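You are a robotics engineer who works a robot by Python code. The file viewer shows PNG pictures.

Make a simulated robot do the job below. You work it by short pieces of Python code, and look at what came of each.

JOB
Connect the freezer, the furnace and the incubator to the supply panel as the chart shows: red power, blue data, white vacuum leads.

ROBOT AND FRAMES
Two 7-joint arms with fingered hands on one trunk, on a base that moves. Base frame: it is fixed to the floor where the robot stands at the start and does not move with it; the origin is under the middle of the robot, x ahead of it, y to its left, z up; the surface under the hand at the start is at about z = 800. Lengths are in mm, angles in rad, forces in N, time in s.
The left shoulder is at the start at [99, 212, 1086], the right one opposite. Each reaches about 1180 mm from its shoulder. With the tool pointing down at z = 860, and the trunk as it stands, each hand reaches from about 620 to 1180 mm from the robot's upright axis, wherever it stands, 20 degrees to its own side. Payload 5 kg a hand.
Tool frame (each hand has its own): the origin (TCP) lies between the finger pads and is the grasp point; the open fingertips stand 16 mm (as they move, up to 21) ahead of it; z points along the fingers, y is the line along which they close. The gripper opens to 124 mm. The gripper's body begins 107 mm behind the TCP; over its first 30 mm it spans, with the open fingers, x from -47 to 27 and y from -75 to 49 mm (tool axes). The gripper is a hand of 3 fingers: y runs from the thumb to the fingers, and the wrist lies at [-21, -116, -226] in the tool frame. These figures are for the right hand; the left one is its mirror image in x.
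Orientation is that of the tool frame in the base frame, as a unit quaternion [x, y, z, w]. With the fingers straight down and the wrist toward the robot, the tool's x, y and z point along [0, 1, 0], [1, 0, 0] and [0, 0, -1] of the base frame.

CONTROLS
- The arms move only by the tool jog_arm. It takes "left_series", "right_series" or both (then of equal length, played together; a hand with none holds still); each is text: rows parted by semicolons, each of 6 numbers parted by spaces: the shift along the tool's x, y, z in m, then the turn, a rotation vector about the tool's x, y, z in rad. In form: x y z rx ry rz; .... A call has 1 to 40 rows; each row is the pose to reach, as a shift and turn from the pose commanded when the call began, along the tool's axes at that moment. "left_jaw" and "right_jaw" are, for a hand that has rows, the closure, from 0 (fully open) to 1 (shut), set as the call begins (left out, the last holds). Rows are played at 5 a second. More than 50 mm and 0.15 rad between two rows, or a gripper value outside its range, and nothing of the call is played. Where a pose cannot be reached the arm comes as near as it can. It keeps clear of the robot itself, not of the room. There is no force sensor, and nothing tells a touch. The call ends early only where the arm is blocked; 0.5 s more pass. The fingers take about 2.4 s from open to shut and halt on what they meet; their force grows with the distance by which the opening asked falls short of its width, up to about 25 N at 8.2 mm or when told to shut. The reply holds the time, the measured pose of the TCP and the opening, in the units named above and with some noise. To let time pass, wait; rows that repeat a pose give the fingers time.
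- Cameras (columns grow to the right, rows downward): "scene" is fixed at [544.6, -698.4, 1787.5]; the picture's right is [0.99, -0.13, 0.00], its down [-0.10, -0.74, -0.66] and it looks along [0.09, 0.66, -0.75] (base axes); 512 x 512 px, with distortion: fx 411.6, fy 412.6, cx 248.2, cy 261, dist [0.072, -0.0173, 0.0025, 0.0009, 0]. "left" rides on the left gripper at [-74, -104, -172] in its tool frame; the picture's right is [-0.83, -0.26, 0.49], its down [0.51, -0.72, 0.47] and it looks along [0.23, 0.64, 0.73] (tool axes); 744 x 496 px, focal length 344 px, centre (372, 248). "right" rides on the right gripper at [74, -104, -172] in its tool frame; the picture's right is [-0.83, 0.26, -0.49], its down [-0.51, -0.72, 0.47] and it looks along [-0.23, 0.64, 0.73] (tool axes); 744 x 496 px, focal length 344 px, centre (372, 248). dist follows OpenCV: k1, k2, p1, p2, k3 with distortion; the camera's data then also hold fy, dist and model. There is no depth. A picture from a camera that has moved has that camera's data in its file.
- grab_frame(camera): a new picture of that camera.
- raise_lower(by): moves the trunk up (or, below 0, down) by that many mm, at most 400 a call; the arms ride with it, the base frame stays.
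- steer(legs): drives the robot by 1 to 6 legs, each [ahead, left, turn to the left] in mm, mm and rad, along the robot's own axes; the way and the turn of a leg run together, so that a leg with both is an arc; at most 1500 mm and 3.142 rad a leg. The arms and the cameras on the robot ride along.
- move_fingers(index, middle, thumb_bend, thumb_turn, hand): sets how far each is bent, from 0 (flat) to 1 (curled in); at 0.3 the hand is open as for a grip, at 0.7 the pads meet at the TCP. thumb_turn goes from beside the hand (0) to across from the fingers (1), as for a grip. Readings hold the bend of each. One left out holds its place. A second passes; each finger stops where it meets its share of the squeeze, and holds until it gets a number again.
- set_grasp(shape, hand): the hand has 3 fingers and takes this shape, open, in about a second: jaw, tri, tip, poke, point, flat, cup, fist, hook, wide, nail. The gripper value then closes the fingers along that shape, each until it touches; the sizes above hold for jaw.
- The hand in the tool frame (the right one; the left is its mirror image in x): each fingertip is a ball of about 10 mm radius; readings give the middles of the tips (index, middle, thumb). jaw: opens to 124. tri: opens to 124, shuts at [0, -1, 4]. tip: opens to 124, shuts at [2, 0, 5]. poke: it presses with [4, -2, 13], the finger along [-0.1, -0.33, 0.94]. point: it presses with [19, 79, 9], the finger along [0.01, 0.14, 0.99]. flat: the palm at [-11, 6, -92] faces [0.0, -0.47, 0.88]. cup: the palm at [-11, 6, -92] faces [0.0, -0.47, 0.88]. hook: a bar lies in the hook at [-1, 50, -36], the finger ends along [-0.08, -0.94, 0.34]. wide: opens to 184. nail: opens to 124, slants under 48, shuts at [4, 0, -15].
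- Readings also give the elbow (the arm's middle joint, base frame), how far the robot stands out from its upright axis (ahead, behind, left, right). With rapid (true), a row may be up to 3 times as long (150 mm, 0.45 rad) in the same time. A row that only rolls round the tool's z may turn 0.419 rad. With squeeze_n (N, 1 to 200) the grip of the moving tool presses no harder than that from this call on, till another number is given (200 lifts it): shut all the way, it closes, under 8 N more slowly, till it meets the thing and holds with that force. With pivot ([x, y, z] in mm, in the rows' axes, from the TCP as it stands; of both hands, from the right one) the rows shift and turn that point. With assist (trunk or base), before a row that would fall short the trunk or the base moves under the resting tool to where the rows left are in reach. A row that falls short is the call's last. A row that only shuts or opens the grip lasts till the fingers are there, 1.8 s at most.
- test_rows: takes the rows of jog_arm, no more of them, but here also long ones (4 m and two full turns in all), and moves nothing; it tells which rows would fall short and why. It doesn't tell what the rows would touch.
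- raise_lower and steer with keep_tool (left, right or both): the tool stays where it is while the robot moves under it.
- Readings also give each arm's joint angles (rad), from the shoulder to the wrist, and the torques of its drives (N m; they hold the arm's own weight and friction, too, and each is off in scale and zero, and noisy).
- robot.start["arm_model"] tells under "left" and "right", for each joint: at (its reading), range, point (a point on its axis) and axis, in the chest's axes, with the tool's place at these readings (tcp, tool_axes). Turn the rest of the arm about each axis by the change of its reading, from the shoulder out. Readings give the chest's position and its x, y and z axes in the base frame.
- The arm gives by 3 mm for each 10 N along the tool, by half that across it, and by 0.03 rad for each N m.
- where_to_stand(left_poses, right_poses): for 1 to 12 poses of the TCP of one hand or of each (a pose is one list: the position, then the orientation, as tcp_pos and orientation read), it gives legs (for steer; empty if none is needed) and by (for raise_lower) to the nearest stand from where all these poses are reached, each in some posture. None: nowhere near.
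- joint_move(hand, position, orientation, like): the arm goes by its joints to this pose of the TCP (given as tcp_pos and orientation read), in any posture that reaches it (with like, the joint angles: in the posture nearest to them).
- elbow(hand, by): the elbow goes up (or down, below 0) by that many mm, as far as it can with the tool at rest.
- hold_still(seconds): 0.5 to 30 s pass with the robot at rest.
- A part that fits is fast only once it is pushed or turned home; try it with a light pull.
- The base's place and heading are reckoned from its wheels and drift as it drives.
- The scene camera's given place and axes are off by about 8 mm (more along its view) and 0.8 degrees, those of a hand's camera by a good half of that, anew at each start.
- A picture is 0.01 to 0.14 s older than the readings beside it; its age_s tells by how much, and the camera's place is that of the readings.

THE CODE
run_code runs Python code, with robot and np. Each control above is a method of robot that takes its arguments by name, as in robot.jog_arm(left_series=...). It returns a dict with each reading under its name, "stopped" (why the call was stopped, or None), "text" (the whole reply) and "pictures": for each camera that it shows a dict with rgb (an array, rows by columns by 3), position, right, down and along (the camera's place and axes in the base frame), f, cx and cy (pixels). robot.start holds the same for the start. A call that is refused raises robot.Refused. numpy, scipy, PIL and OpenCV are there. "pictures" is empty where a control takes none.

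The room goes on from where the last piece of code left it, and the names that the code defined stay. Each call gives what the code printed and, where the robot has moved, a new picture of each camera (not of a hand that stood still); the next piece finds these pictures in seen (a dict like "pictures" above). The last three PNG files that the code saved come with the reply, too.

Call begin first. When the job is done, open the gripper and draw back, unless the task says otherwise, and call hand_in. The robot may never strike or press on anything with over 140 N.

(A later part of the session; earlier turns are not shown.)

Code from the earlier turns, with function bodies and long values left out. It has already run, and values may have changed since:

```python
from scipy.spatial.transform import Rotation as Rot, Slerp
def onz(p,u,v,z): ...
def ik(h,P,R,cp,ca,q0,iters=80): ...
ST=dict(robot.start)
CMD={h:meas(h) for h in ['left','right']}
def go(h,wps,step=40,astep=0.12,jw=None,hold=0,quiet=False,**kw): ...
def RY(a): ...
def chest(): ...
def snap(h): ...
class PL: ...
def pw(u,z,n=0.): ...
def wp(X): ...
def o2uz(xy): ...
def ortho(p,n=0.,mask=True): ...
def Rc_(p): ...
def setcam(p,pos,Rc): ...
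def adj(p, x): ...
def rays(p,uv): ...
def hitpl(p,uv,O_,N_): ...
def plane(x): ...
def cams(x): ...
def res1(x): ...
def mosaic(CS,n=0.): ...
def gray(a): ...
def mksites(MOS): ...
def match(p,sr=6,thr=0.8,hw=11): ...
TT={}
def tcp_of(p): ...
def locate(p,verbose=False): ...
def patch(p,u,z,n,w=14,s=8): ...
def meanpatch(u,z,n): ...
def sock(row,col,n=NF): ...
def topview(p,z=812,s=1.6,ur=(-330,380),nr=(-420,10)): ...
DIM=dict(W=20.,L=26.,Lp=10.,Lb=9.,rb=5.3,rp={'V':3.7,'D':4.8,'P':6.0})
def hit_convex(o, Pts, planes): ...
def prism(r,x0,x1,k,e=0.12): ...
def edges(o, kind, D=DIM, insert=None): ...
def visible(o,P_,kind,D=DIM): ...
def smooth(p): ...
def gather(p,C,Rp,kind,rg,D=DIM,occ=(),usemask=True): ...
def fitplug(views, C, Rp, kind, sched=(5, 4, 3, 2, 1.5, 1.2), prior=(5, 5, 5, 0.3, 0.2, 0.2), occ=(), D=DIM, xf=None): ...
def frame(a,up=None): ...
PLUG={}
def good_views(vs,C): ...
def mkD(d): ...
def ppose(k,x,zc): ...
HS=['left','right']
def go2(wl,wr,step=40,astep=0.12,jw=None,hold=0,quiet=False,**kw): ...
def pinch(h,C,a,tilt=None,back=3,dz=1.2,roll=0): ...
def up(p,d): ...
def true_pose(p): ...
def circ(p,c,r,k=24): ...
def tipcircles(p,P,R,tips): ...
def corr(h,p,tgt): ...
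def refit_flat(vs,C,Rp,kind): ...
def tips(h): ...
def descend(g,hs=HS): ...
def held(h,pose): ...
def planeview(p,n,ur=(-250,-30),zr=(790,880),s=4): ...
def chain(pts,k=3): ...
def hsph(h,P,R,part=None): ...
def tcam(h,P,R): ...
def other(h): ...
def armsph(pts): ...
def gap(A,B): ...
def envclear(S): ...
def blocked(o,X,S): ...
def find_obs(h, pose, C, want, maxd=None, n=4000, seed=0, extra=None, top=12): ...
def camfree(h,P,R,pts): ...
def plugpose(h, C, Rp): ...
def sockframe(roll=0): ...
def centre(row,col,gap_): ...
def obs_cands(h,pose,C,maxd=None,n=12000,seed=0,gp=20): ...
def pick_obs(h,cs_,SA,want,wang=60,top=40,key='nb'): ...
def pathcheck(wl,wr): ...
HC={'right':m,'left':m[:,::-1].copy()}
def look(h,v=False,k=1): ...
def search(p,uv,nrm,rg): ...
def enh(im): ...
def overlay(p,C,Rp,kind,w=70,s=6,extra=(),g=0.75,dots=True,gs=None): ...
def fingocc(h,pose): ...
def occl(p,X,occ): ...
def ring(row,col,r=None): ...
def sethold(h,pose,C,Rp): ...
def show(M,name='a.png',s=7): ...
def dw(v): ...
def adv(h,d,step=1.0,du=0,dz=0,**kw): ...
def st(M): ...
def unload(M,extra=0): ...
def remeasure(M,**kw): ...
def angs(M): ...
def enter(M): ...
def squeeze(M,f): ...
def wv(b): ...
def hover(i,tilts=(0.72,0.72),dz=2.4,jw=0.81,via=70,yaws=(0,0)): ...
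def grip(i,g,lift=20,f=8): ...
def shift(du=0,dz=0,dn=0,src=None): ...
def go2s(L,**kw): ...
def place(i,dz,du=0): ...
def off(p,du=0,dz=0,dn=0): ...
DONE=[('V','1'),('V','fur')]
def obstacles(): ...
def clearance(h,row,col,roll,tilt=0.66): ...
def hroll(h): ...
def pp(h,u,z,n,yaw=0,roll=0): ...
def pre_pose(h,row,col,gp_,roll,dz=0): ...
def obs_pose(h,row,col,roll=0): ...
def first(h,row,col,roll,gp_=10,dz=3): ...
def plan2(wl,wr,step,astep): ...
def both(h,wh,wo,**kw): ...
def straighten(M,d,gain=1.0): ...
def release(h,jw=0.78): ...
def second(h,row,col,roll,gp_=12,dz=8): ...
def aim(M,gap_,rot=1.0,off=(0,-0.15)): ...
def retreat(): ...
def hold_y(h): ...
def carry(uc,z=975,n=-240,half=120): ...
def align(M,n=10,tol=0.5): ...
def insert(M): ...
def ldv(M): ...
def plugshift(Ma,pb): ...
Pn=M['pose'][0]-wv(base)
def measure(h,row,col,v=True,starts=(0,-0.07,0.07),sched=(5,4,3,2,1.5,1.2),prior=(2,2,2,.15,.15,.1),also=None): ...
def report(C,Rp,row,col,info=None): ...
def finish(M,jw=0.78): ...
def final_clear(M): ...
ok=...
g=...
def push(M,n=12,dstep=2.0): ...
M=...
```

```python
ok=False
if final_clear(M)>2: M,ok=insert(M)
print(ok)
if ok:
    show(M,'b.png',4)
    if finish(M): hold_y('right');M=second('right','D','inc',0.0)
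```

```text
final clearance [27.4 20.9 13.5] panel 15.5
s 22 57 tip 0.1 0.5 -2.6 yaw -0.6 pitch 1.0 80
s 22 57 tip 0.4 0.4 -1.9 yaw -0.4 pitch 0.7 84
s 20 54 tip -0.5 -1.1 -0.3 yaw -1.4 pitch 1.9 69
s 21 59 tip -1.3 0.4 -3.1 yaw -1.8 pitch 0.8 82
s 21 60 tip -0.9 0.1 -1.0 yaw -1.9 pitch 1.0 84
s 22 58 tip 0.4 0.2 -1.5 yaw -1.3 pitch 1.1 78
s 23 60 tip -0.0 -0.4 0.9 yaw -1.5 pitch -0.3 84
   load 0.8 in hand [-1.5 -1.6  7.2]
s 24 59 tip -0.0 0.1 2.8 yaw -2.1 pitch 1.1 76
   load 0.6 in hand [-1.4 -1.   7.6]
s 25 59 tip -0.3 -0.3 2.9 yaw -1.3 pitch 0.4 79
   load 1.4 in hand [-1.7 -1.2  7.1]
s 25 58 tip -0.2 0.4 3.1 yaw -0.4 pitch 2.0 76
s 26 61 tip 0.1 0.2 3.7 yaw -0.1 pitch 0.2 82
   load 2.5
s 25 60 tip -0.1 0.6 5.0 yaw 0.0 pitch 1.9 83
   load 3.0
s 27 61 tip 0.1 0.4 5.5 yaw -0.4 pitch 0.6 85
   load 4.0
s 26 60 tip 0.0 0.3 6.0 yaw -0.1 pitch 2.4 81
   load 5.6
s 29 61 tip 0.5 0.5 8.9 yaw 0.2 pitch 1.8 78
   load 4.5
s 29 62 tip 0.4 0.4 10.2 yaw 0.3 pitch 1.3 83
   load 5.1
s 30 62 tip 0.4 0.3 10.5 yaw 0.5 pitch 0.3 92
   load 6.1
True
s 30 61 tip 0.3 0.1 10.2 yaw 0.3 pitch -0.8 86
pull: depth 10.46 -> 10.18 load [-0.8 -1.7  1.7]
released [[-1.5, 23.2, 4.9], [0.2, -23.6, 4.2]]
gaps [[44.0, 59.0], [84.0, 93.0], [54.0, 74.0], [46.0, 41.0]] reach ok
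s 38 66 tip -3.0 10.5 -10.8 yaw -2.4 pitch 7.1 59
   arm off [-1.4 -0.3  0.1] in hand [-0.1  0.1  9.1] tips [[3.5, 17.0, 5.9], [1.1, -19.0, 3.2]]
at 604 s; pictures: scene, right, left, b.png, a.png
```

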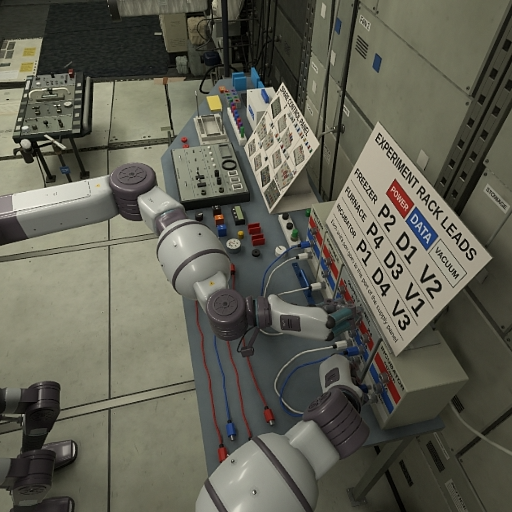

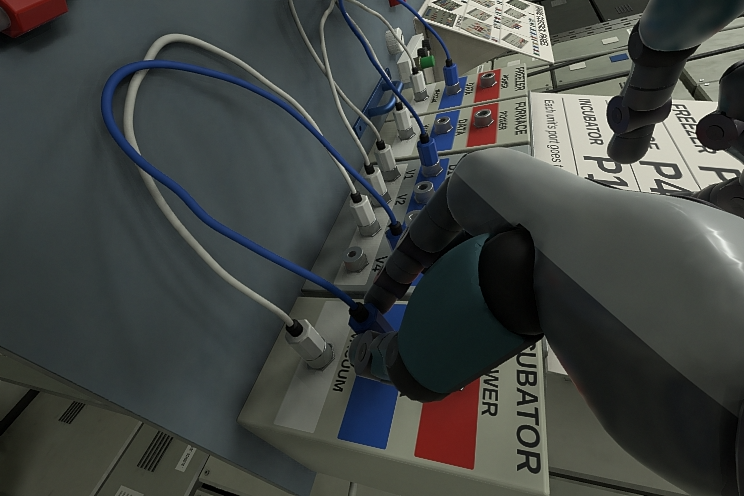

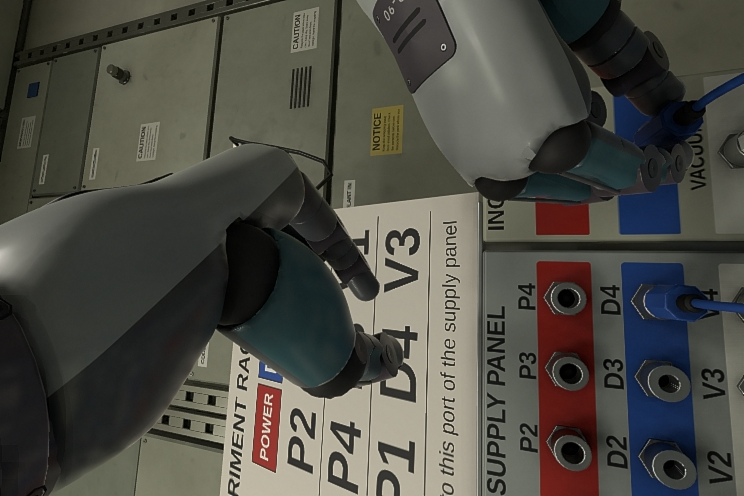

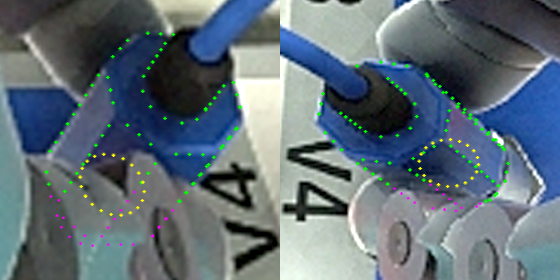

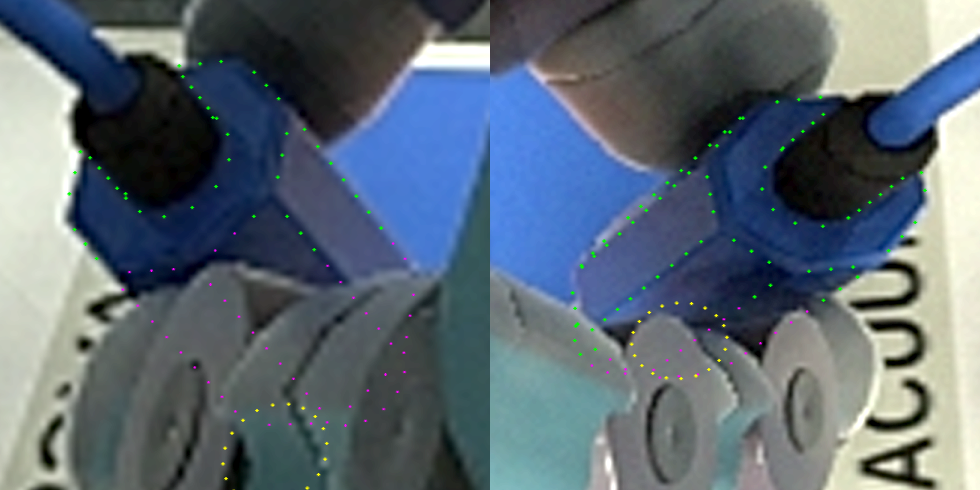

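```python
def widefit(M):
    al=[(M['C']+M['Rp'][:,0]*dx,M['Rp']@Rot.from_rotvec([r,p_,0]).as_matrix()) for dx in (-1.2,0.8) for r in (-0.1,0.1) for p_ in (0,-0.05)]
    return remeasure(M,also=al)
M=widefit(M);show(M,'b.png',5)
ok=False
if final_clear(M)>2: M,ok=insert(M)
print(ok)
g=None
if ok and finish(M) and retreat(): g=hover(8,via=90)
```

```text
s 38 66 tip -2.2 11.2 -10.9 yaw -1.0 pitch 8.1 63
final clearance [23.6 16.   8.7] panel 15.6
s 37 64 tip 0.3 0.1 -3.2 yaw 0.2 pitch 1.2 69
s 36 64 tip 0.5 0.2 -1.2 yaw 0.4 pitch 1.1 68
s 36 64 tip 0.3 0.5 -1.4 yaw 0.2 pitch 1.4 68
s 37 63 tip 0.6 -0.8 -1.7 yaw 0.3 pitch 1.1 68
s 39 66 tip 0.8 -0.5 2.0 yaw 1.1 pitch 0.5 71
   load -0.3 in hand [ 0.1 -0.6  8.8]
s 38 68 tip 0.6 -0.4 2.2 yaw 1.2 pitch -0.4 75
   load 0.6 in hand [ 0.4 -0.3  8.5]
s 41 67 tip 0.8 -0.4 2.7 yaw 1.4 pitch 0.0 78
   load 1.2 in hand [ 0.4 -0.4  8.1]
s 40 67 tip 0.6 -0.6 4.1 yaw -0.1 pitch -0.3 71
   load 1.3 in hand [ 0.3 -0.1  8.2]
s 42 67 tip 0.6 -0.5 4.2 yaw -1.4 pitch 0.4 68
s 41 65 tip 0.8 -0.2 5.0 yaw -1.4 pitch 2.3 68
   load 1.9
s 40 70 tip 0.8 -0.4 5.5 yaw -0.8 pitch -0.4 79
   load 2.6
s 40 69 tip 0.5 -0.4 5.9 yaw -1.0 pitch 1.5 72
   load 4.0
s 40 68 tip 0.2 0.3 8.1 yaw -1.4 pitch 3.3 71
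   load 2.8
s 43 69 tip 0.5 -0.0 10.0 yaw -1.0 pitch 1.4 72
   load 2.7
s 40 69 tip -0.1 0.2 10.6 yaw -1.2 pitch 1.0 76
   load 3.5
s 41 69 tip -0.6 0.5 10.4 yaw -1.6 pitch 1.1 80
   load 4.7
s 41 70 tip -0.2 0.3 10.6 yaw -0.4 pitch 0.2 80
   load 5.6
s 40 70 tip -0.1 0.4 10.5 yaw -0.2 pitch 0.3 81
   load 6.5
True
s 43 69 tip -0.2 0.4 10.4 yaw -0.2 pitch 0.2 87
pull: depth 10.53 -> 10.45 load [ 0.4 -1.7  2. ]
released [[2.5, 24.0, 5.3], [0.7, -25.3, 3.3]]
gaps [[41.0, 59.0], [93.0, 109.0]] reach ok
gaps [[61.0, 182.0], [61.0, 272.0]] reach ok
left sites 50 plug [-239.8  809.4 -342.4] shift [-1.8 -0.4  0.9] yaw -1.2 52 89 0.21 [[-1.4, 21.9, 5.3], [0.2, -22.8, 4.4]]
right sites 64 plug [ 227.   809.4 -342. ] shift [-0.2 -0.4  0.5] yaw -0.1 48 81 0.17 [[2.1, 20.8, 5.2], [0.5, -22.2, 4.4]]
at 634 s; pictures: scene, right, left, b.png, a.png, h.png
```

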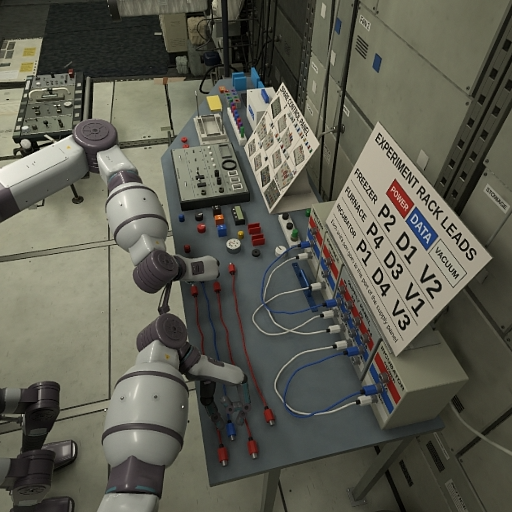

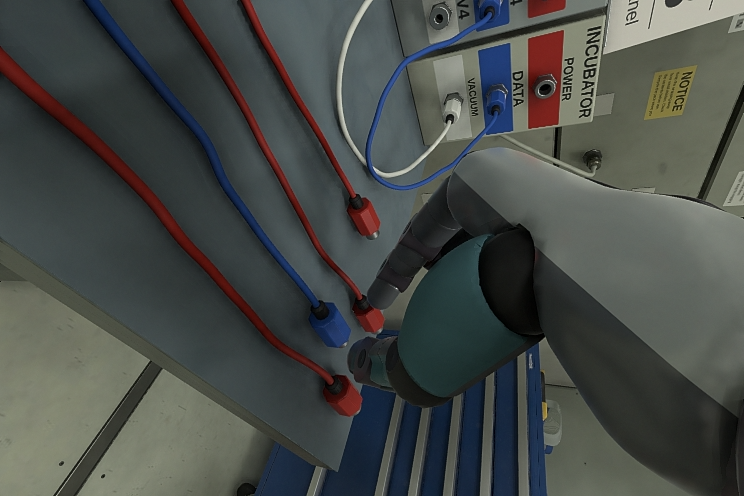

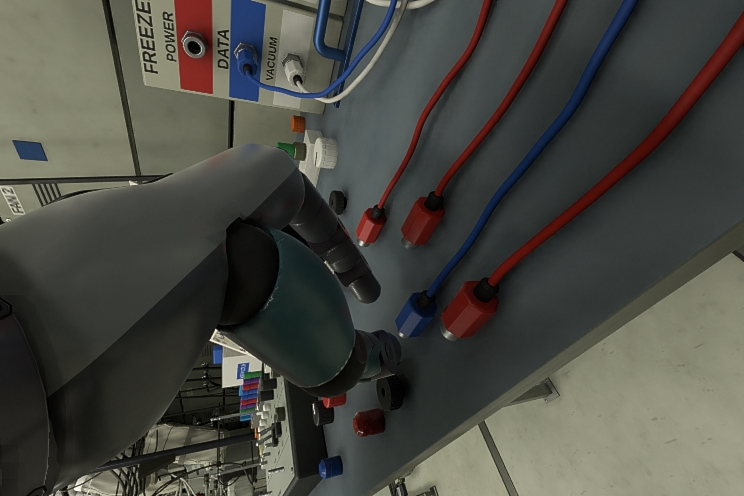

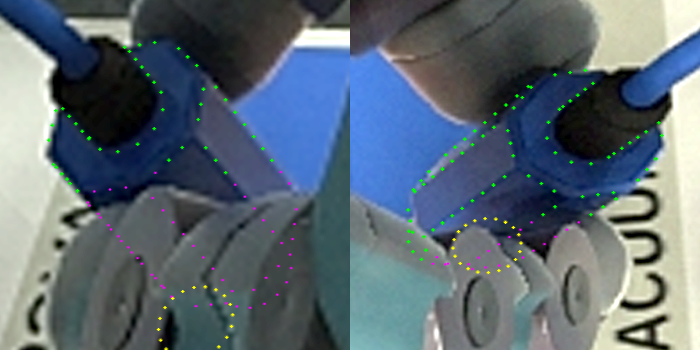

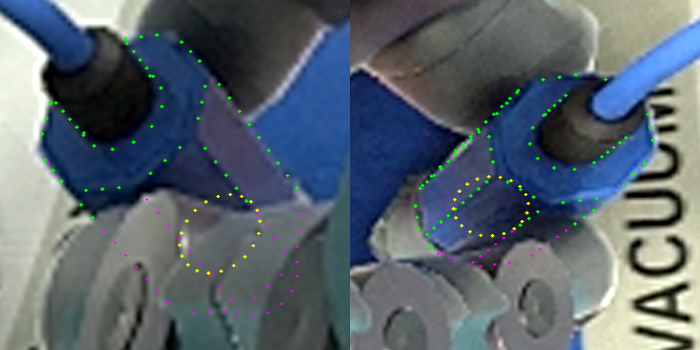

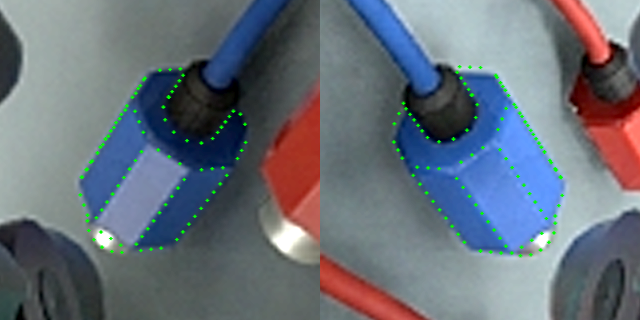

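```python
print([clearance('right','D','3',x) for x in (-0.45,-0.3,-0.15,0,0.15)],[clearance('left','D','fur',x) for x in (-0.15,0,0.15)])
grip(8,g,lift=25)
go2s([shift(3,35,20)],step=12,hold=1)
M=None
if carry(0): M=first('right','D','3',-0.3)
```

```text
[np.float64(12.6), np.float64(8.7), np.float64(5.9), np.float64(0.9), np.float64(-4.4)] [np.float64(10.4), np.float64(12.9), np.float64(15.4)]
left n 50 off [-1.   1.   0.4] [[-1.4, 21.9, 5.3], [0.2, -22.8, 4.4]]
right n 61 off [0.5 1.1 0.1] [[2.1, 20.8, 5.2], [0.5, -22.2, 4.4]]
left [[-2.0, 17.5, 4.3], [-1.0, -19.2, 2.9]] 15.3
right [[2.8, 18.8, 5.8], [-0.7, -17.7, 3.2]] 13.2
gaps [[39.0, 252.0], [39.0, 249.0], [98.0, 231.0]] reach ok
gaps [[48.0, 131.0], [48.0, 71.0], [52.0, 38.0]] reach ok
s 47 87 tip -3.4 4.8 -8.1 yaw -3.0 pitch 3.8 70
   arm off [-1.3 -0.3  0.4] in hand [-0.   1.8  8.5] tips [[1.5, 19.2, 5.6], [0.1, -17.0, 3.9]]
at 651 s; pictures: scene, right, left, g.png, a.png
```

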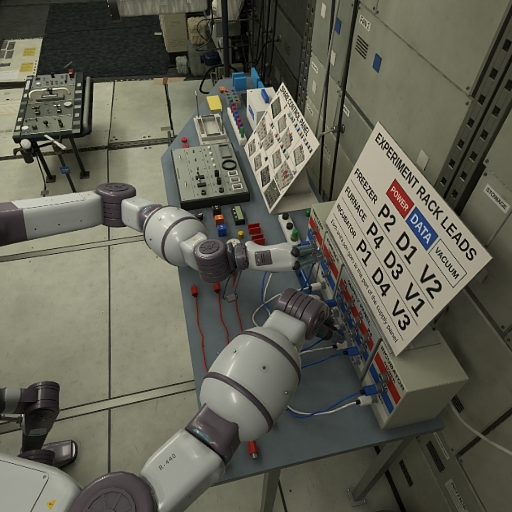

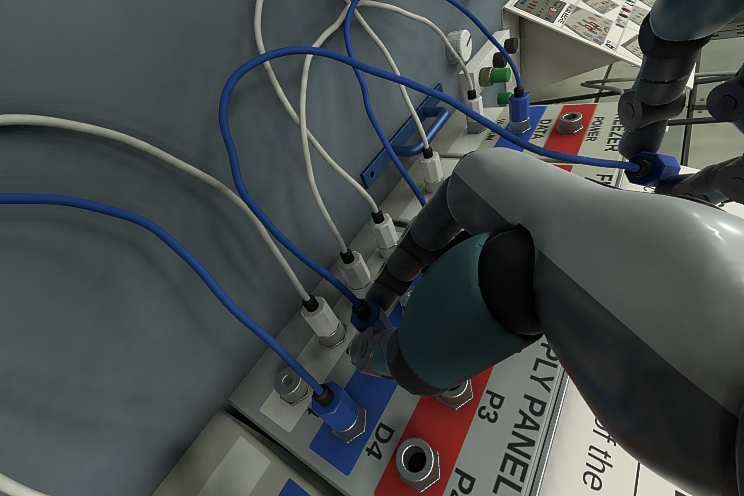

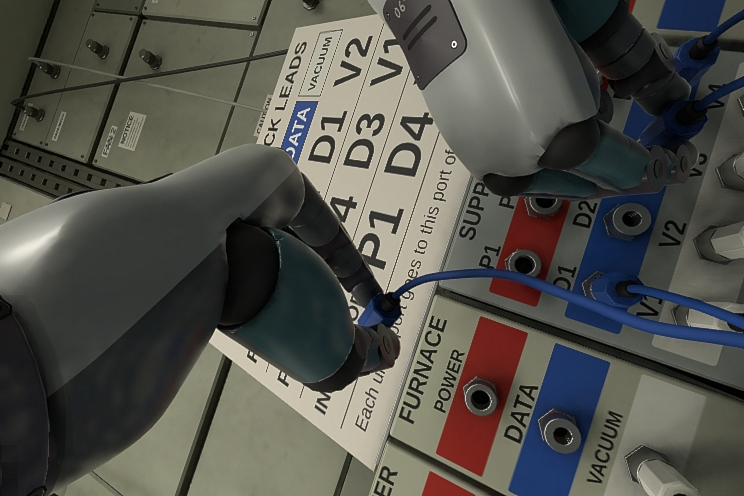

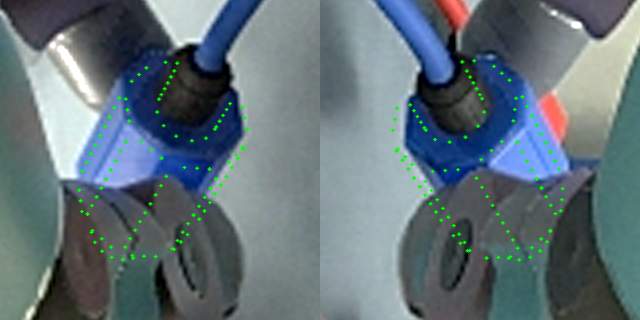

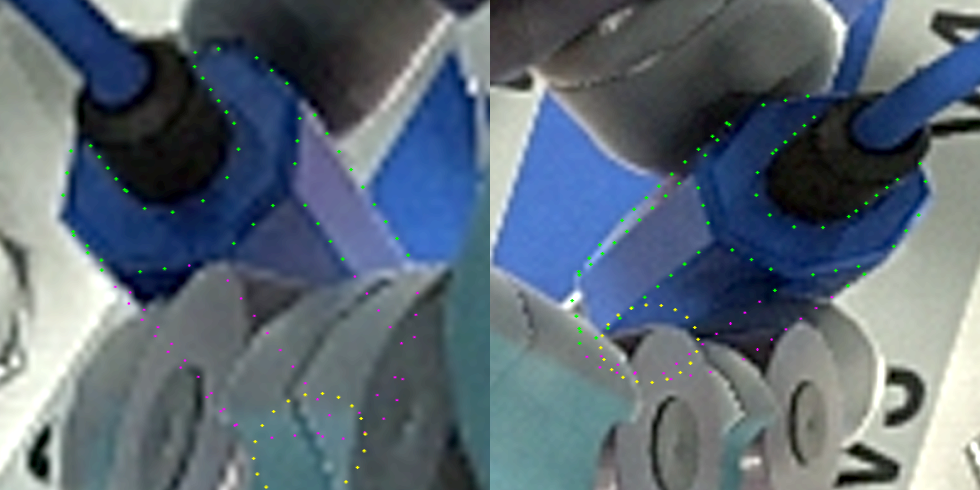

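```python
M=widefit(M);ok=False
if final_clear(M)>2: M,ok=insert(M)
print(ok)
if ok:
    show(M,'b.png',4)
    if finish(M,0.79): hold_y('left');M=second('left','D','fur',0.0)
```

```text
s 47 85 tip -3.3 5.0 -8.0 yaw -3.0 pitch 3.9 71
final clearance [9.5 8.2 7.5] panel 17.2
s 52 82 tip -0.6 0.2 -2.9 yaw -0.5 pitch -0.2 64
s 58 82 tip 0.3 -0.3 -1.7 yaw -0.5 pitch 0.4 73
s 60 84 tip -0.5 0.0 1.4 yaw -1.4 pitch 1.0 68
   load -0.1 in hand [0.2 2.2 8.1]
s 60 85 tip -0.4 0.3 1.9 yaw -1.6 pitch 0.1 71
   load 0.8 in hand [0.1 2.  7.9]
s 62 85 tip -0.7 -0.4 2.7 yaw -2.0 pitch -0.5 71
   load 0.4 in hand [0.8 2.8 7.1]
s 63 85 tip -0.6 0.0 3.3 yaw -1.1 pitch 1.4 77
   load 1.1 in hand [0.9 2.5 7. ]
s 65 85 tip -0.5 0.0 3.9 yaw -1.2 pitch 1.3 69
s 62 85 tip -0.6 0.0 4.4 yaw -0.8 pitch 1.3 73
   load 1.9
s 64 88 tip -0.7 0.0 5.1 yaw -1.2 pitch 0.9 77
   load 3.1
s 62 89 tip -0.5 0.4 6.1 yaw -0.2 pitch 1.7 75
   load 3.7
s 63 88 tip -0.6 0.2 8.8 yaw -0.9 pitch 1.0 82
   load 3.0
s 63 88 tip -0.7 0.0 9.8 yaw -1.4 pitch 1.1 85
   load 4.0
s 63 90 tip -0.9 0.1 10.5 yaw -2.0 pitch 0.3 82
   load 5.0
s 62 88 tip -1.1 0.1 10.5 yaw -1.7 pitch 0.3 81
   load 6.0
True
s 64 87 tip -1.1 0.0 10.4 yaw -2.4 pitch -0.4 77
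pull: depth 10.54 -> 10.36 load [ 1.5 -1.4  1.7]
released [[1.8, 23.0, 5.6], [-1.0, -23.6, 2.6]]
gaps [[55.0, 59.0], [78.0, 93.0], [53.0, 74.0], [46.0, 39.0]] reach ok
s 38 69 tip 1.5 12.7 -13.2 yaw 2.1 pitch 13.5 73
   arm off [ 0.3 -1.3  0.5] in hand [-2.3 -0.2  6.5] tips [[-3.3, 17.4, 6.0], [-0.2, -17.6, 3.3]]
at 690 s; pictures: scene, right, left, b.png, a.png
```

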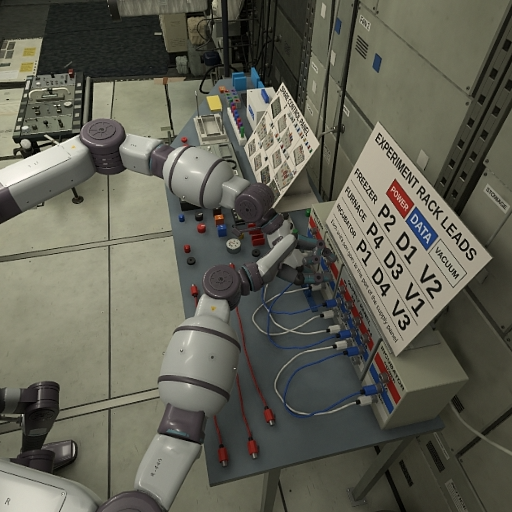

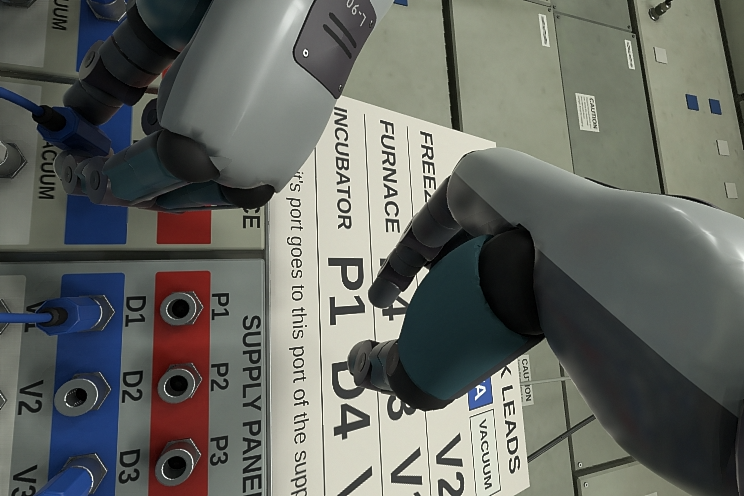

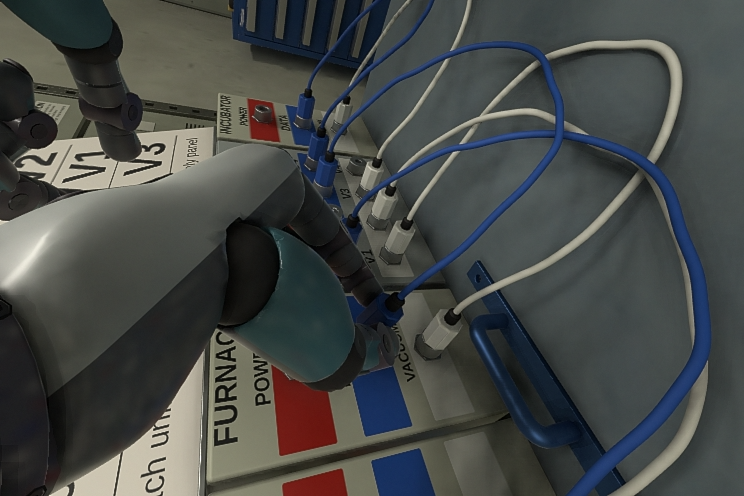

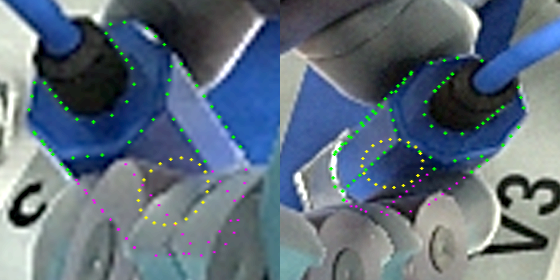

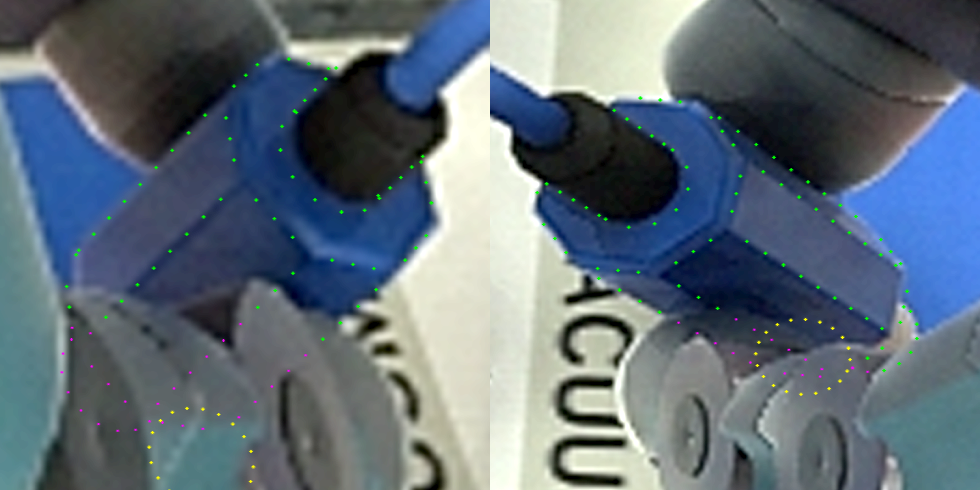

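```python
M=widefit(M);ok=False
c=final_clear(M)
P_,R_=aim(M,-10);q,e,m,pts=ik('left',P_,R_,*chest(),ST['left_joint angles']);o=P_+R_@TT['left'];a,b=pts[3],pts[5];t=np.clip((o-a)@(b-a)/((b-a)@(b-a)),0,1);print('cam-forearm',np.linalg.norm(o-a-t*(b-a)))
print('gap to right hand',gap(hsph('left',P_,R_),hsph('right',*CMD['right'])))
if c>2: M,ok=insert(M)
print(ok)
g=None
if ok and finish(M) and retreat(): g=hover(6,(0.78,0.78),via=90)
```

```text
s 37 69 tip 2.6 13.6 -15.6 yaw 3.3 pitch 15.1 81
final clearance [12.9  5.5 -2.1] panel 3.3
cam-forearm 75.28602236429101
gap to right hand 39.253337274022776
False
at 690 s; pictures: none, as the robot has not moved
```

```python
PT=0.0
def angs(M): a=dw(M['Rp'][:,0]);return np.degrees(a[:2])-[0,PT]
def aim(M,gap_,rot=1.0,off=(0,-0.15)):
    h=M['h'];a=M['Rp'][:,0];T=PL.N+PL.Z*np.radians(PT);rv=np.cross(a,T/np.linalg.norm(T))*rot;dR=Rot.from_rotvec(rv).as_matrix()
    tip=M['C']+a*(DIM['L']/2+DIM['Lp']);tgt=sock(M['row'],M['col'])-PL.N*gap_-PL.U*off[0]+PL.Z*off[1]
    P,R=CMD[h];return tgt+dR@(P-tip),dR@R
def start_in(M):
    h=M['h'];M,ok=align(M,10)
    if not ok: print('not aligned');show(M);return M,False
    base=dw(M['pose'][0]-CMD[h][0]);ld=lambda M:-(dw(M['pose'][0]-CMD[h][0])-base)[2]
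    adv(h,-M['d'][2]+2.0,du=-0.5*M['d'][0],dz=-0.5*(M['d'][1]+0.15));M=remeasure(M)
    for i in range(7):
        print('   load %.1f'%ld(M));M['base']=base
        if M['d'][2]>3.8: return M,True
        if np.abs(M['d'][:2]).max()>1.3 or np.abs(angs(M)).max()>7 or ld(M)>3.5: print('does not enter');return M,False
        straighten(M,1.4,0.8);M=remeasure(M)
    M['base']=base;return M,False
PT=3.0
M,ok=start_in(M);PT=0.0;print(ok);show(M,'a.png',5)
```

```text
s 50 73 tip -2.2 0.3 -1.5 yaw -0.6 pitch 3.7 92
s 48 71 tip 0.1 -0.1 -1.7 yaw -0.4 pitch 3.7 92
s 50 75 tip 0.3 0.3 1.3 yaw -0.9 pitch 6.1 89
   load 0.3
s 49 78 tip 0.1 0.5 1.9 yaw -1.3 pitch 2.1 85
   load 0.4
s 47 80 tip 0.6 0.5 2.8 yaw -1.0 pitch 1.1 87
   load 0.5
s 47 80 tip 0.3 0.4 3.5 yaw -0.8 pitch 0.7 86
   load 1.4
s 47 81 tip 0.3 0.6 4.3 yaw 1.0 pitch 0.2 94
   load 1.9
True
at 696 s; pictures: scene, left, a.png
```

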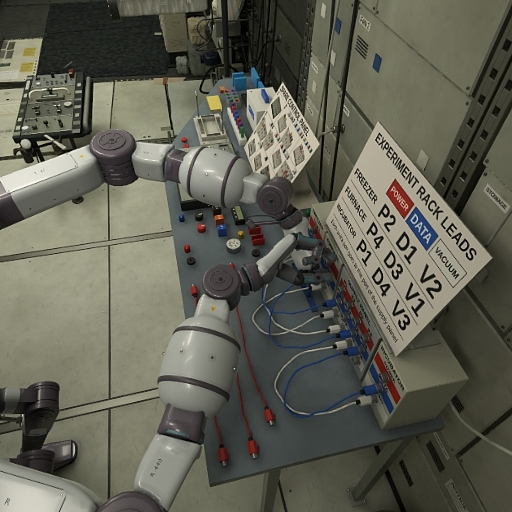

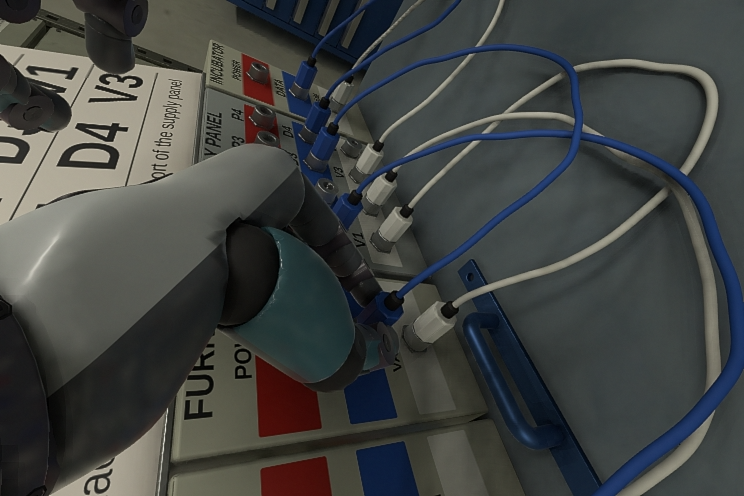

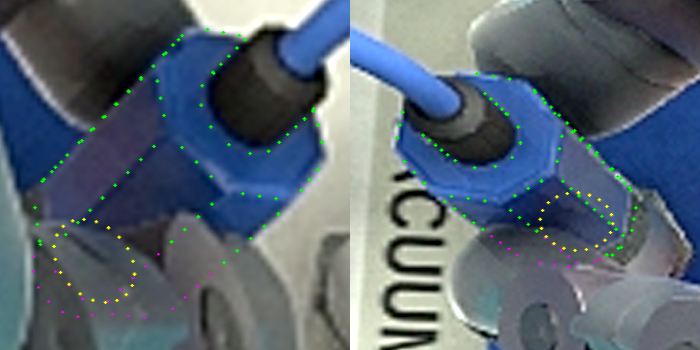

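```python
def tilt_of(h): return np.arcsin(CMD[h][1][:,2]@PL.N)
def leanback(M,ang):
    h=M['h'];P,R=CMD[h];t=np.array(ST[h+'_fingertips']);pv=P+R@((t[0]+t[2])/2);ax=np.cross(R[:,2],PL.N);ax/=np.linalg.norm(ax)
    dR=Rot.from_rotvec(ax*ang).as_matrix();base=M['base'];prev=[(M['C'],M['Rp'])]
    go(h,[(pv+dR@(P-pv),dR@R)],astep=0.025,hold=1,quiet=True);M={**remeasure(M,also=prev),'base':base};print('   tilt %.2f'%tilt_of(h),'load',dw(M['pose'][0]-CMD[h][0])-base);return M
print(tilt_of('left'))
for k in range(2):
    M=leanback(M,0.07)
    if M['d'][2]<2.5: break
    b=M['base'];straighten(M,0.5,0.7);M={**remeasure(M),'base':b}
ok=False
if M['d'][2]>3 and final_clear(M)>2:
    b=M['base'];M=squeeze(M,13);M['base']=b;M,ok=push(M);show(M,'a.png',5)
print(ok)
g=None
if ok and finish(M) and retreat(): g=hover(6,(0.78,0.78),via=90)
```

```text
0.5174923200691954
s 48 78 tip 0.7 -0.5 4.8 yaw 1.9 pitch -0.3 83
   tilt 0.59 load [ 2.3 -0.7 -1.4]
s 48 77 tip 1.0 0.1 4.9 yaw 2.2 pitch 1.2 89
s 53 71 tip 0.5 0.5 5.2 yaw 1.1 pitch 3.0 80
   tilt 0.66 load [ 1.8 -1.  -1.8]
s 52 72 tip 0.3 0.3 4.9 yaw 1.1 pitch 2.5 80
final clearance [17.1  9.8  2.5] panel 7.7
s 50 72 tip 0.4 0.5 5.3 yaw 1.5 pitch 2.9 77
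s 49 73 tip 0.5 0.1 5.1 yaw 2.2 pitch 2.1 83
   load 2.4
s 51 78 tip 0.3 0.4 5.6 yaw 1.5 pitch 1.4 81
   load 3.6
s 50 77 tip 0.6 0.1 5.9 yaw 1.8 pitch -0.2 84
   load 4.8
s 53 78 tip 0.8 0.7 9.9 yaw 2.2 pitch 2.4 82
   load 2.9
s 53 78 tip 0.4 0.4 10.1 yaw 1.2 pitch 0.3 92
   load 3.9
s 51 78 tip 0.3 0.4 10.3 yaw 0.6 pitch 0.3 86
   load 5.0
s 52 78 tip 0.5 0.2 10.3 yaw 0.6 pitch -0.1 89
   load 5.9
True
s 52 78 tip 0.2 0.3 10.3 yaw -0.2 pitch 0.2 86
pull: depth 10.32 -> 10.30 load [-0.7 -1.8  1.4]
released [[-1.0, 24.2, 4.8], [-1.4, -25.7, 2.8]]
gaps [[43.0, 59.0], [92.0, 109.0]] reach ok
gaps [[45.0, 182.0], [45.0, 195.0]] reach ok
left sites 59 plug [-252.5  809.5 -262.9] shift [-3.8 -0.2  2.2] yaw -4.8 17 90 0.13 [[-1.6, 20.5, 4.8], [-0.5, -23.5, 3.8]]
right sites 53 plug [ 216.5  809.5 -265.8] shift [-0.1 -0.2 -0.8] yaw 5.9 17 83 0.29 [[1.6, 21.9, 5.2], [0.1, -22.6, 3.4]]
at 720 s; pictures: scene, right, left, a.png, h.png
```

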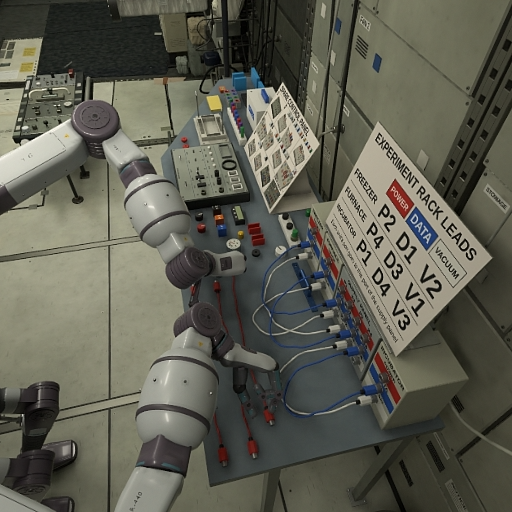

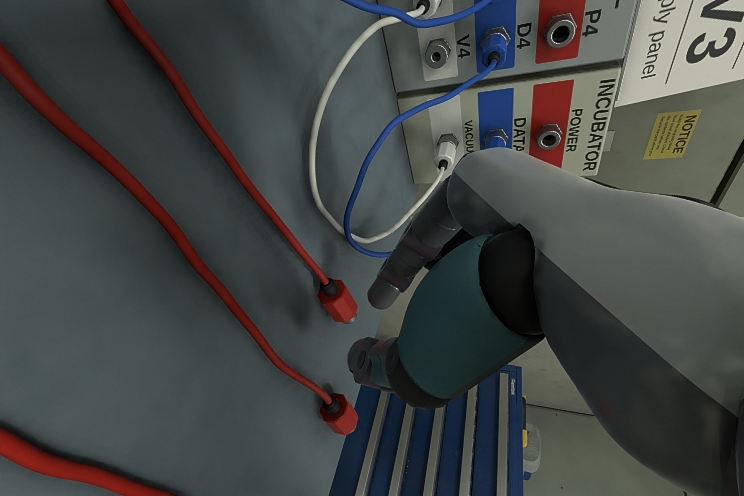

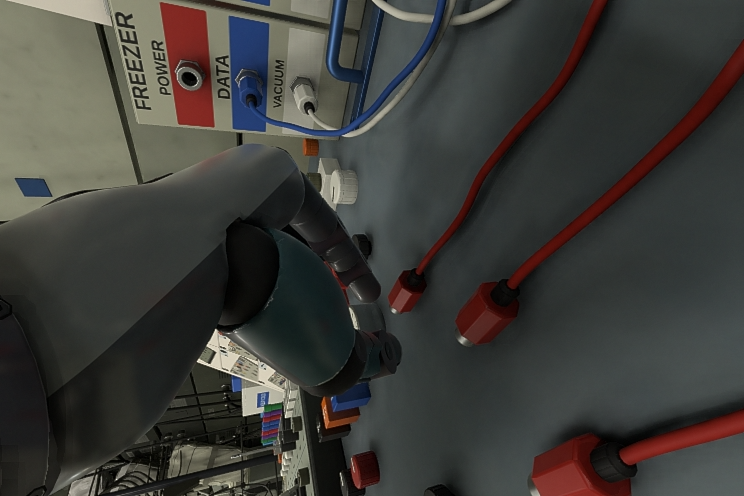

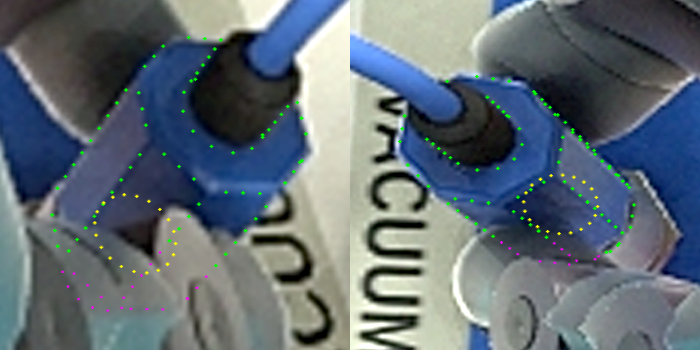

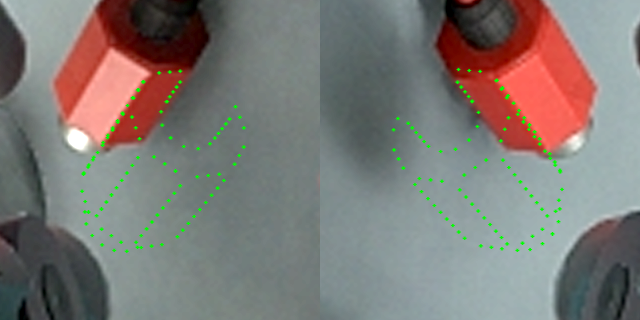

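```python
V={h:look(h) for h in HS}
for h,uv in (('left',(407,292)),('right',(338,301))):
    C=onz(V[h],*uv,809.8);C,Rp,info=refit_flat([V[h]],C,PLUG[6,h][1],'P');print(h,wp(C),info['n'],info['of']);PLUG[6,h]=(C,Rp,[])
for i in (3,9):
    for h in HS:
        if good_views([V[h]],PLUG[i,h][0]):
            C,Rp,info=refit_flat([V[h]],*PLUG[i,h][:2],'P');print(i,h,wp(C),dw(C-PLUG[i,h][0]),info['n'],info['of'])
g=hover(6,(0.78,0.78),via=40)
for r_,c_,h in (('P','1','left'),('P','inc','right'),('P','2','right'),('P','4','right')): print(r_,c_,[float(clearance(h,r_,c_,x)) for x in (-0.3,-0.15,0,0.15,0.3)])
```

```text
left [-249.7  809.5 -244.3] 55 82
right [ 215.4  809.6 -247.2] 43 75
3 left [-190.3  809.4 -302.6] [-0.8 -0.   0.1] 45 101
3 right [ 277.7  809.5 -301.9] [ 2.1  0.  -0.2] 59 102
gaps [[45.0, 182.0], [64.0, 182.0]] reach ok
left sites 60 plug [-250.5  809.5 -244.4] shift [-0.8 -0.  -0. ] yaw 0.0 56 91 0.3 [[-1.6, 20.5, 4.8], [-0.5, -23.5, 3.8]]
right sites 39 plug [ 215.1  809.5 -247.5] shift [-0.3 -0.  -0.3] yaw 0.1 41 76 0.15 [[1.6, 21.9, 5.2], [0.1, -22.6, 3.4]]
P 1 [16.4, 15.3, 14.3, 13.4, 12.9]
P inc [30.9, 33.6, 36.3, 35.6, 32.9]
P 2 [12.9, 13.4, 13.5, 12.0, 10.9]
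P 4 [12.9, 13.4, 14.3, 15.3, 16.4]
at 721 s; pictures: scene, right, left, h.png
```

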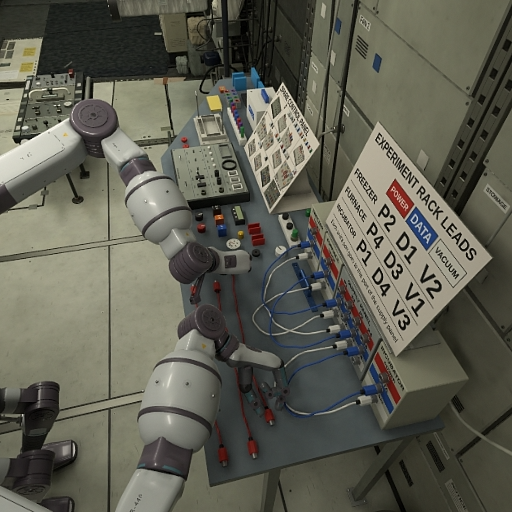

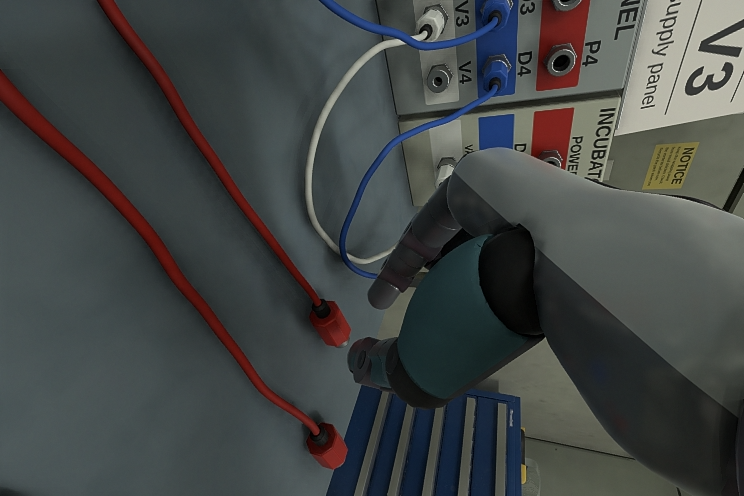

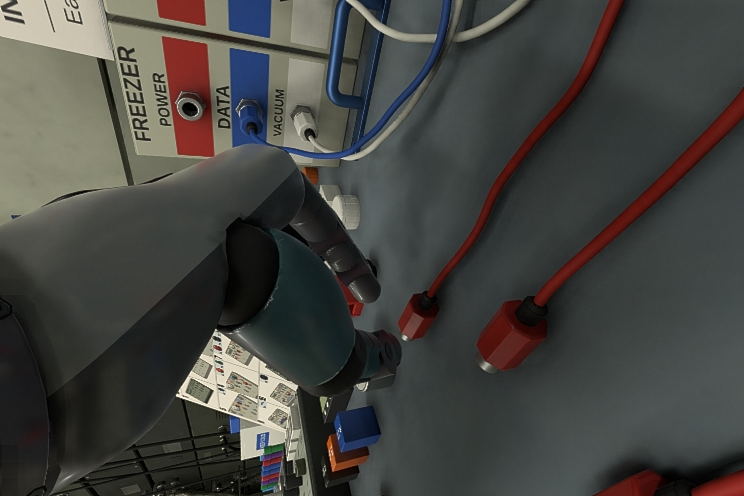

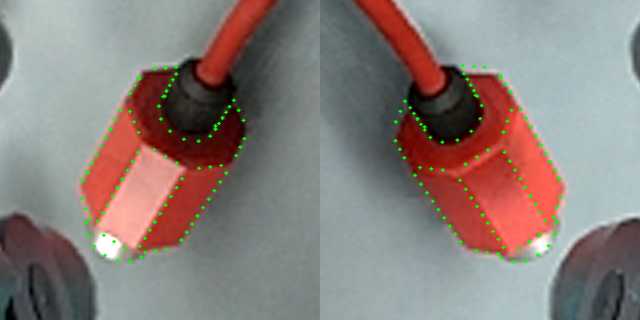

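```python
grip(6,g,lift=18,f=9.5)
go2s([shift(1,12,-20),shift(3,45,-40)],step=12,hold=1)
M=None
if carry(90,z=1000): M=first('left','P','1',0.0)
```

```text
left n 59 off [0.4 0.5 0.5] [[-2.7, 22.0, 4.3], [-0.5, -23.5, 3.8]]
right n 43 off [0.5 0.2 1. ] [[1.6, 21.9, 5.2], [0.1, -22.6, 3.4]]
left [[-2.1, 19.1, 4.6], [-0.2, -17.4, 2.4]] 15.2
right [[2.7, 16.4, 5.8], [0.0, -18.3, 2.5]] 14.9
gaps [[23.0, 221.0], [23.0, 222.0], [96.0, 231.0]] reach ok
gaps [[68.0, 132.0], [51.0, 72.0], [56.0, 39.0]] reach ok
s 46 46 tip -1.4 4.7 -10.4 yaw 1.3 pitch 5.3 78
   arm off [-1.2 -1.3  1.1] in hand [-1.3  0.8  6.6] tips [[-2.7, 18.0, 4.6], [-1.1, -17.8, 3.4]]
at 741 s; pictures: scene, right, left, g.png, a.png
```

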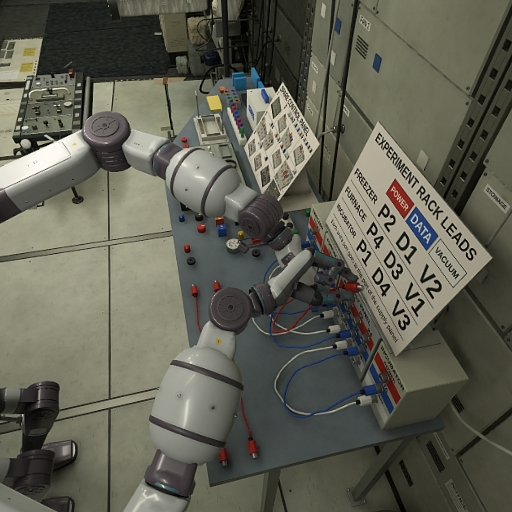

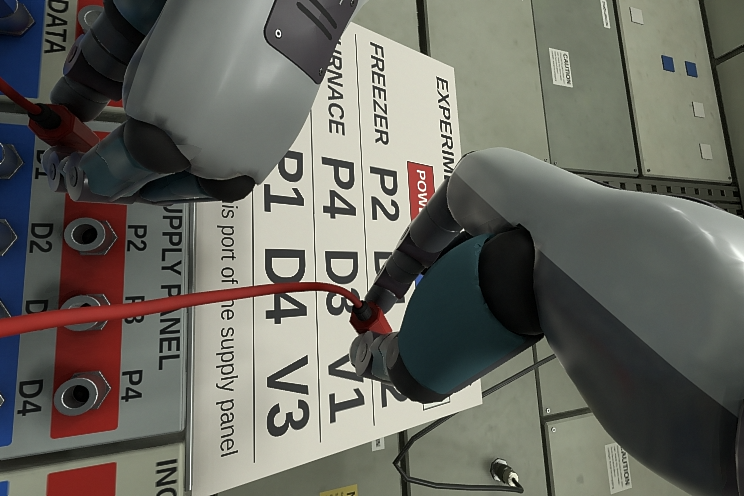

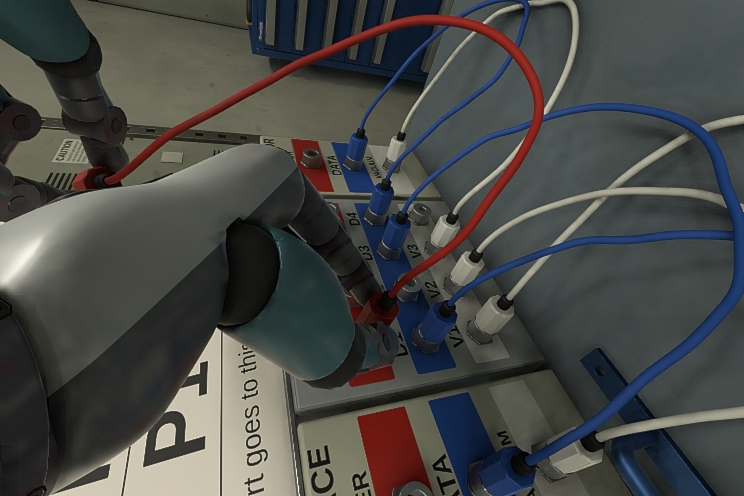

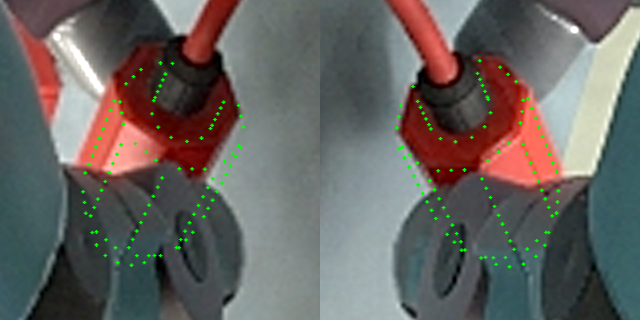

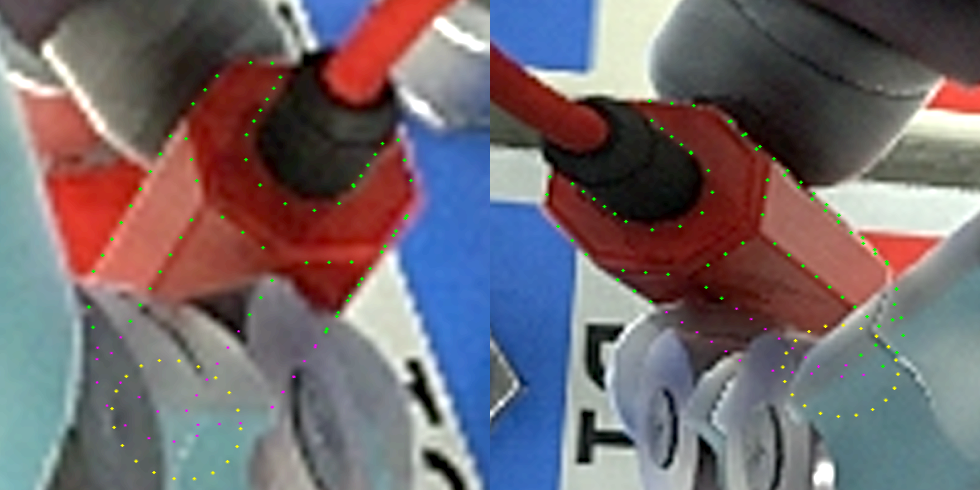

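```python
M=widefit(M);ok=False
if final_clear(M)>2: M,ok=insert(M)
print(ok)
if ok:
    show(M,'b.png',4)
    if finish(M): hold_y('right');M=second('right','P','inc',0.0)
```

```text
s 46 46 tip -0.9 5.0 -11.0 yaw 2.0 pitch 5.3 81
final clearance [25.2 19.  12.9] panel 14.9
s 55 45 tip 0.3 -0.9 -4.0 yaw -0.2 pitch -0.1 84
s 54 48 tip -0.4 0.5 -1.2 yaw -0.4 pitch 1.0 78
s 54 47 tip -0.4 0.4 -1.2 yaw -0.2 pitch 1.0 79
s 54 47 tip 0.1 0.2 1.1 yaw -1.1 pitch 1.3 80
   load 0.5 in hand [-2.   1.3  6.6]
s 61 49 tip -0.4 0.3 1.8 yaw 0.0 pitch 0.1 88
   load 1.0 in hand [-1.8  1.1  6. ]
s 59 51 tip -0.3 0.2 2.6 yaw 1.2 pitch -0.2 86
   load 0.8 in hand [-2.5  1.1  5.5]
s 59 52 tip -0.0 0.2 3.1 yaw 0.7 pitch -0.0 87
   load 1.9 in hand [-2.3  1.2  5.6]
s 61 51 tip -0.1 0.2 3.2 yaw 0.8 pitch 0.1 89
s 62 51 tip -0.1 0.0 4.0 yaw 0.7 pitch 0.7 88
   load 3.2
s 63 53 tip 0.2 0.2 4.8 yaw 1.9 pitch 2.2 82
   load 4.2
s 64 53 tip 0.2 0.2 5.5 yaw 1.3 pitch 0.7 82
   load 5.0
s 64 55 tip 0.2 0.1 8.7 yaw 0.6 pitch 0.9 84
   load 3.7
s 65 55 tip 0.2 0.7 10.2 yaw 0.8 pitch 1.9 84
   load 4.3
s 65 59 tip 0.3 0.4 10.3 yaw 0.6 pitch 0.4 92
   load 5.3
s 65 57 tip 0.2 0.5 10.3 yaw 0.5 pitch 0.7 85
   load 6.0
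True
s 65 55 tip 0.1 0.4 10.3 yaw 0.8 pitch 0.5 87
pull: depth 10.35 -> 10.27 load [-1.2 -1.5  2. ]
released [[-1.6, 24.6, 6.0], [-0.5, -23.9, 3.3]]
gaps [[47.0, 59.0], [83.0, 92.0], [59.0, 74.0], [51.0, 40.0]] reach ok
s 43 55 tip -3.5 10.0 -10.0 yaw -1.8 pitch 7.4 74
   arm off [-2.2 -0.5  1.4] in hand [1.2 0.7 8.2] tips [[2.8, 18.0, 6.0], [1.1, -17.9, 3.0]]
at 772 s; pictures: scene, right, left, b.png, a.png
```

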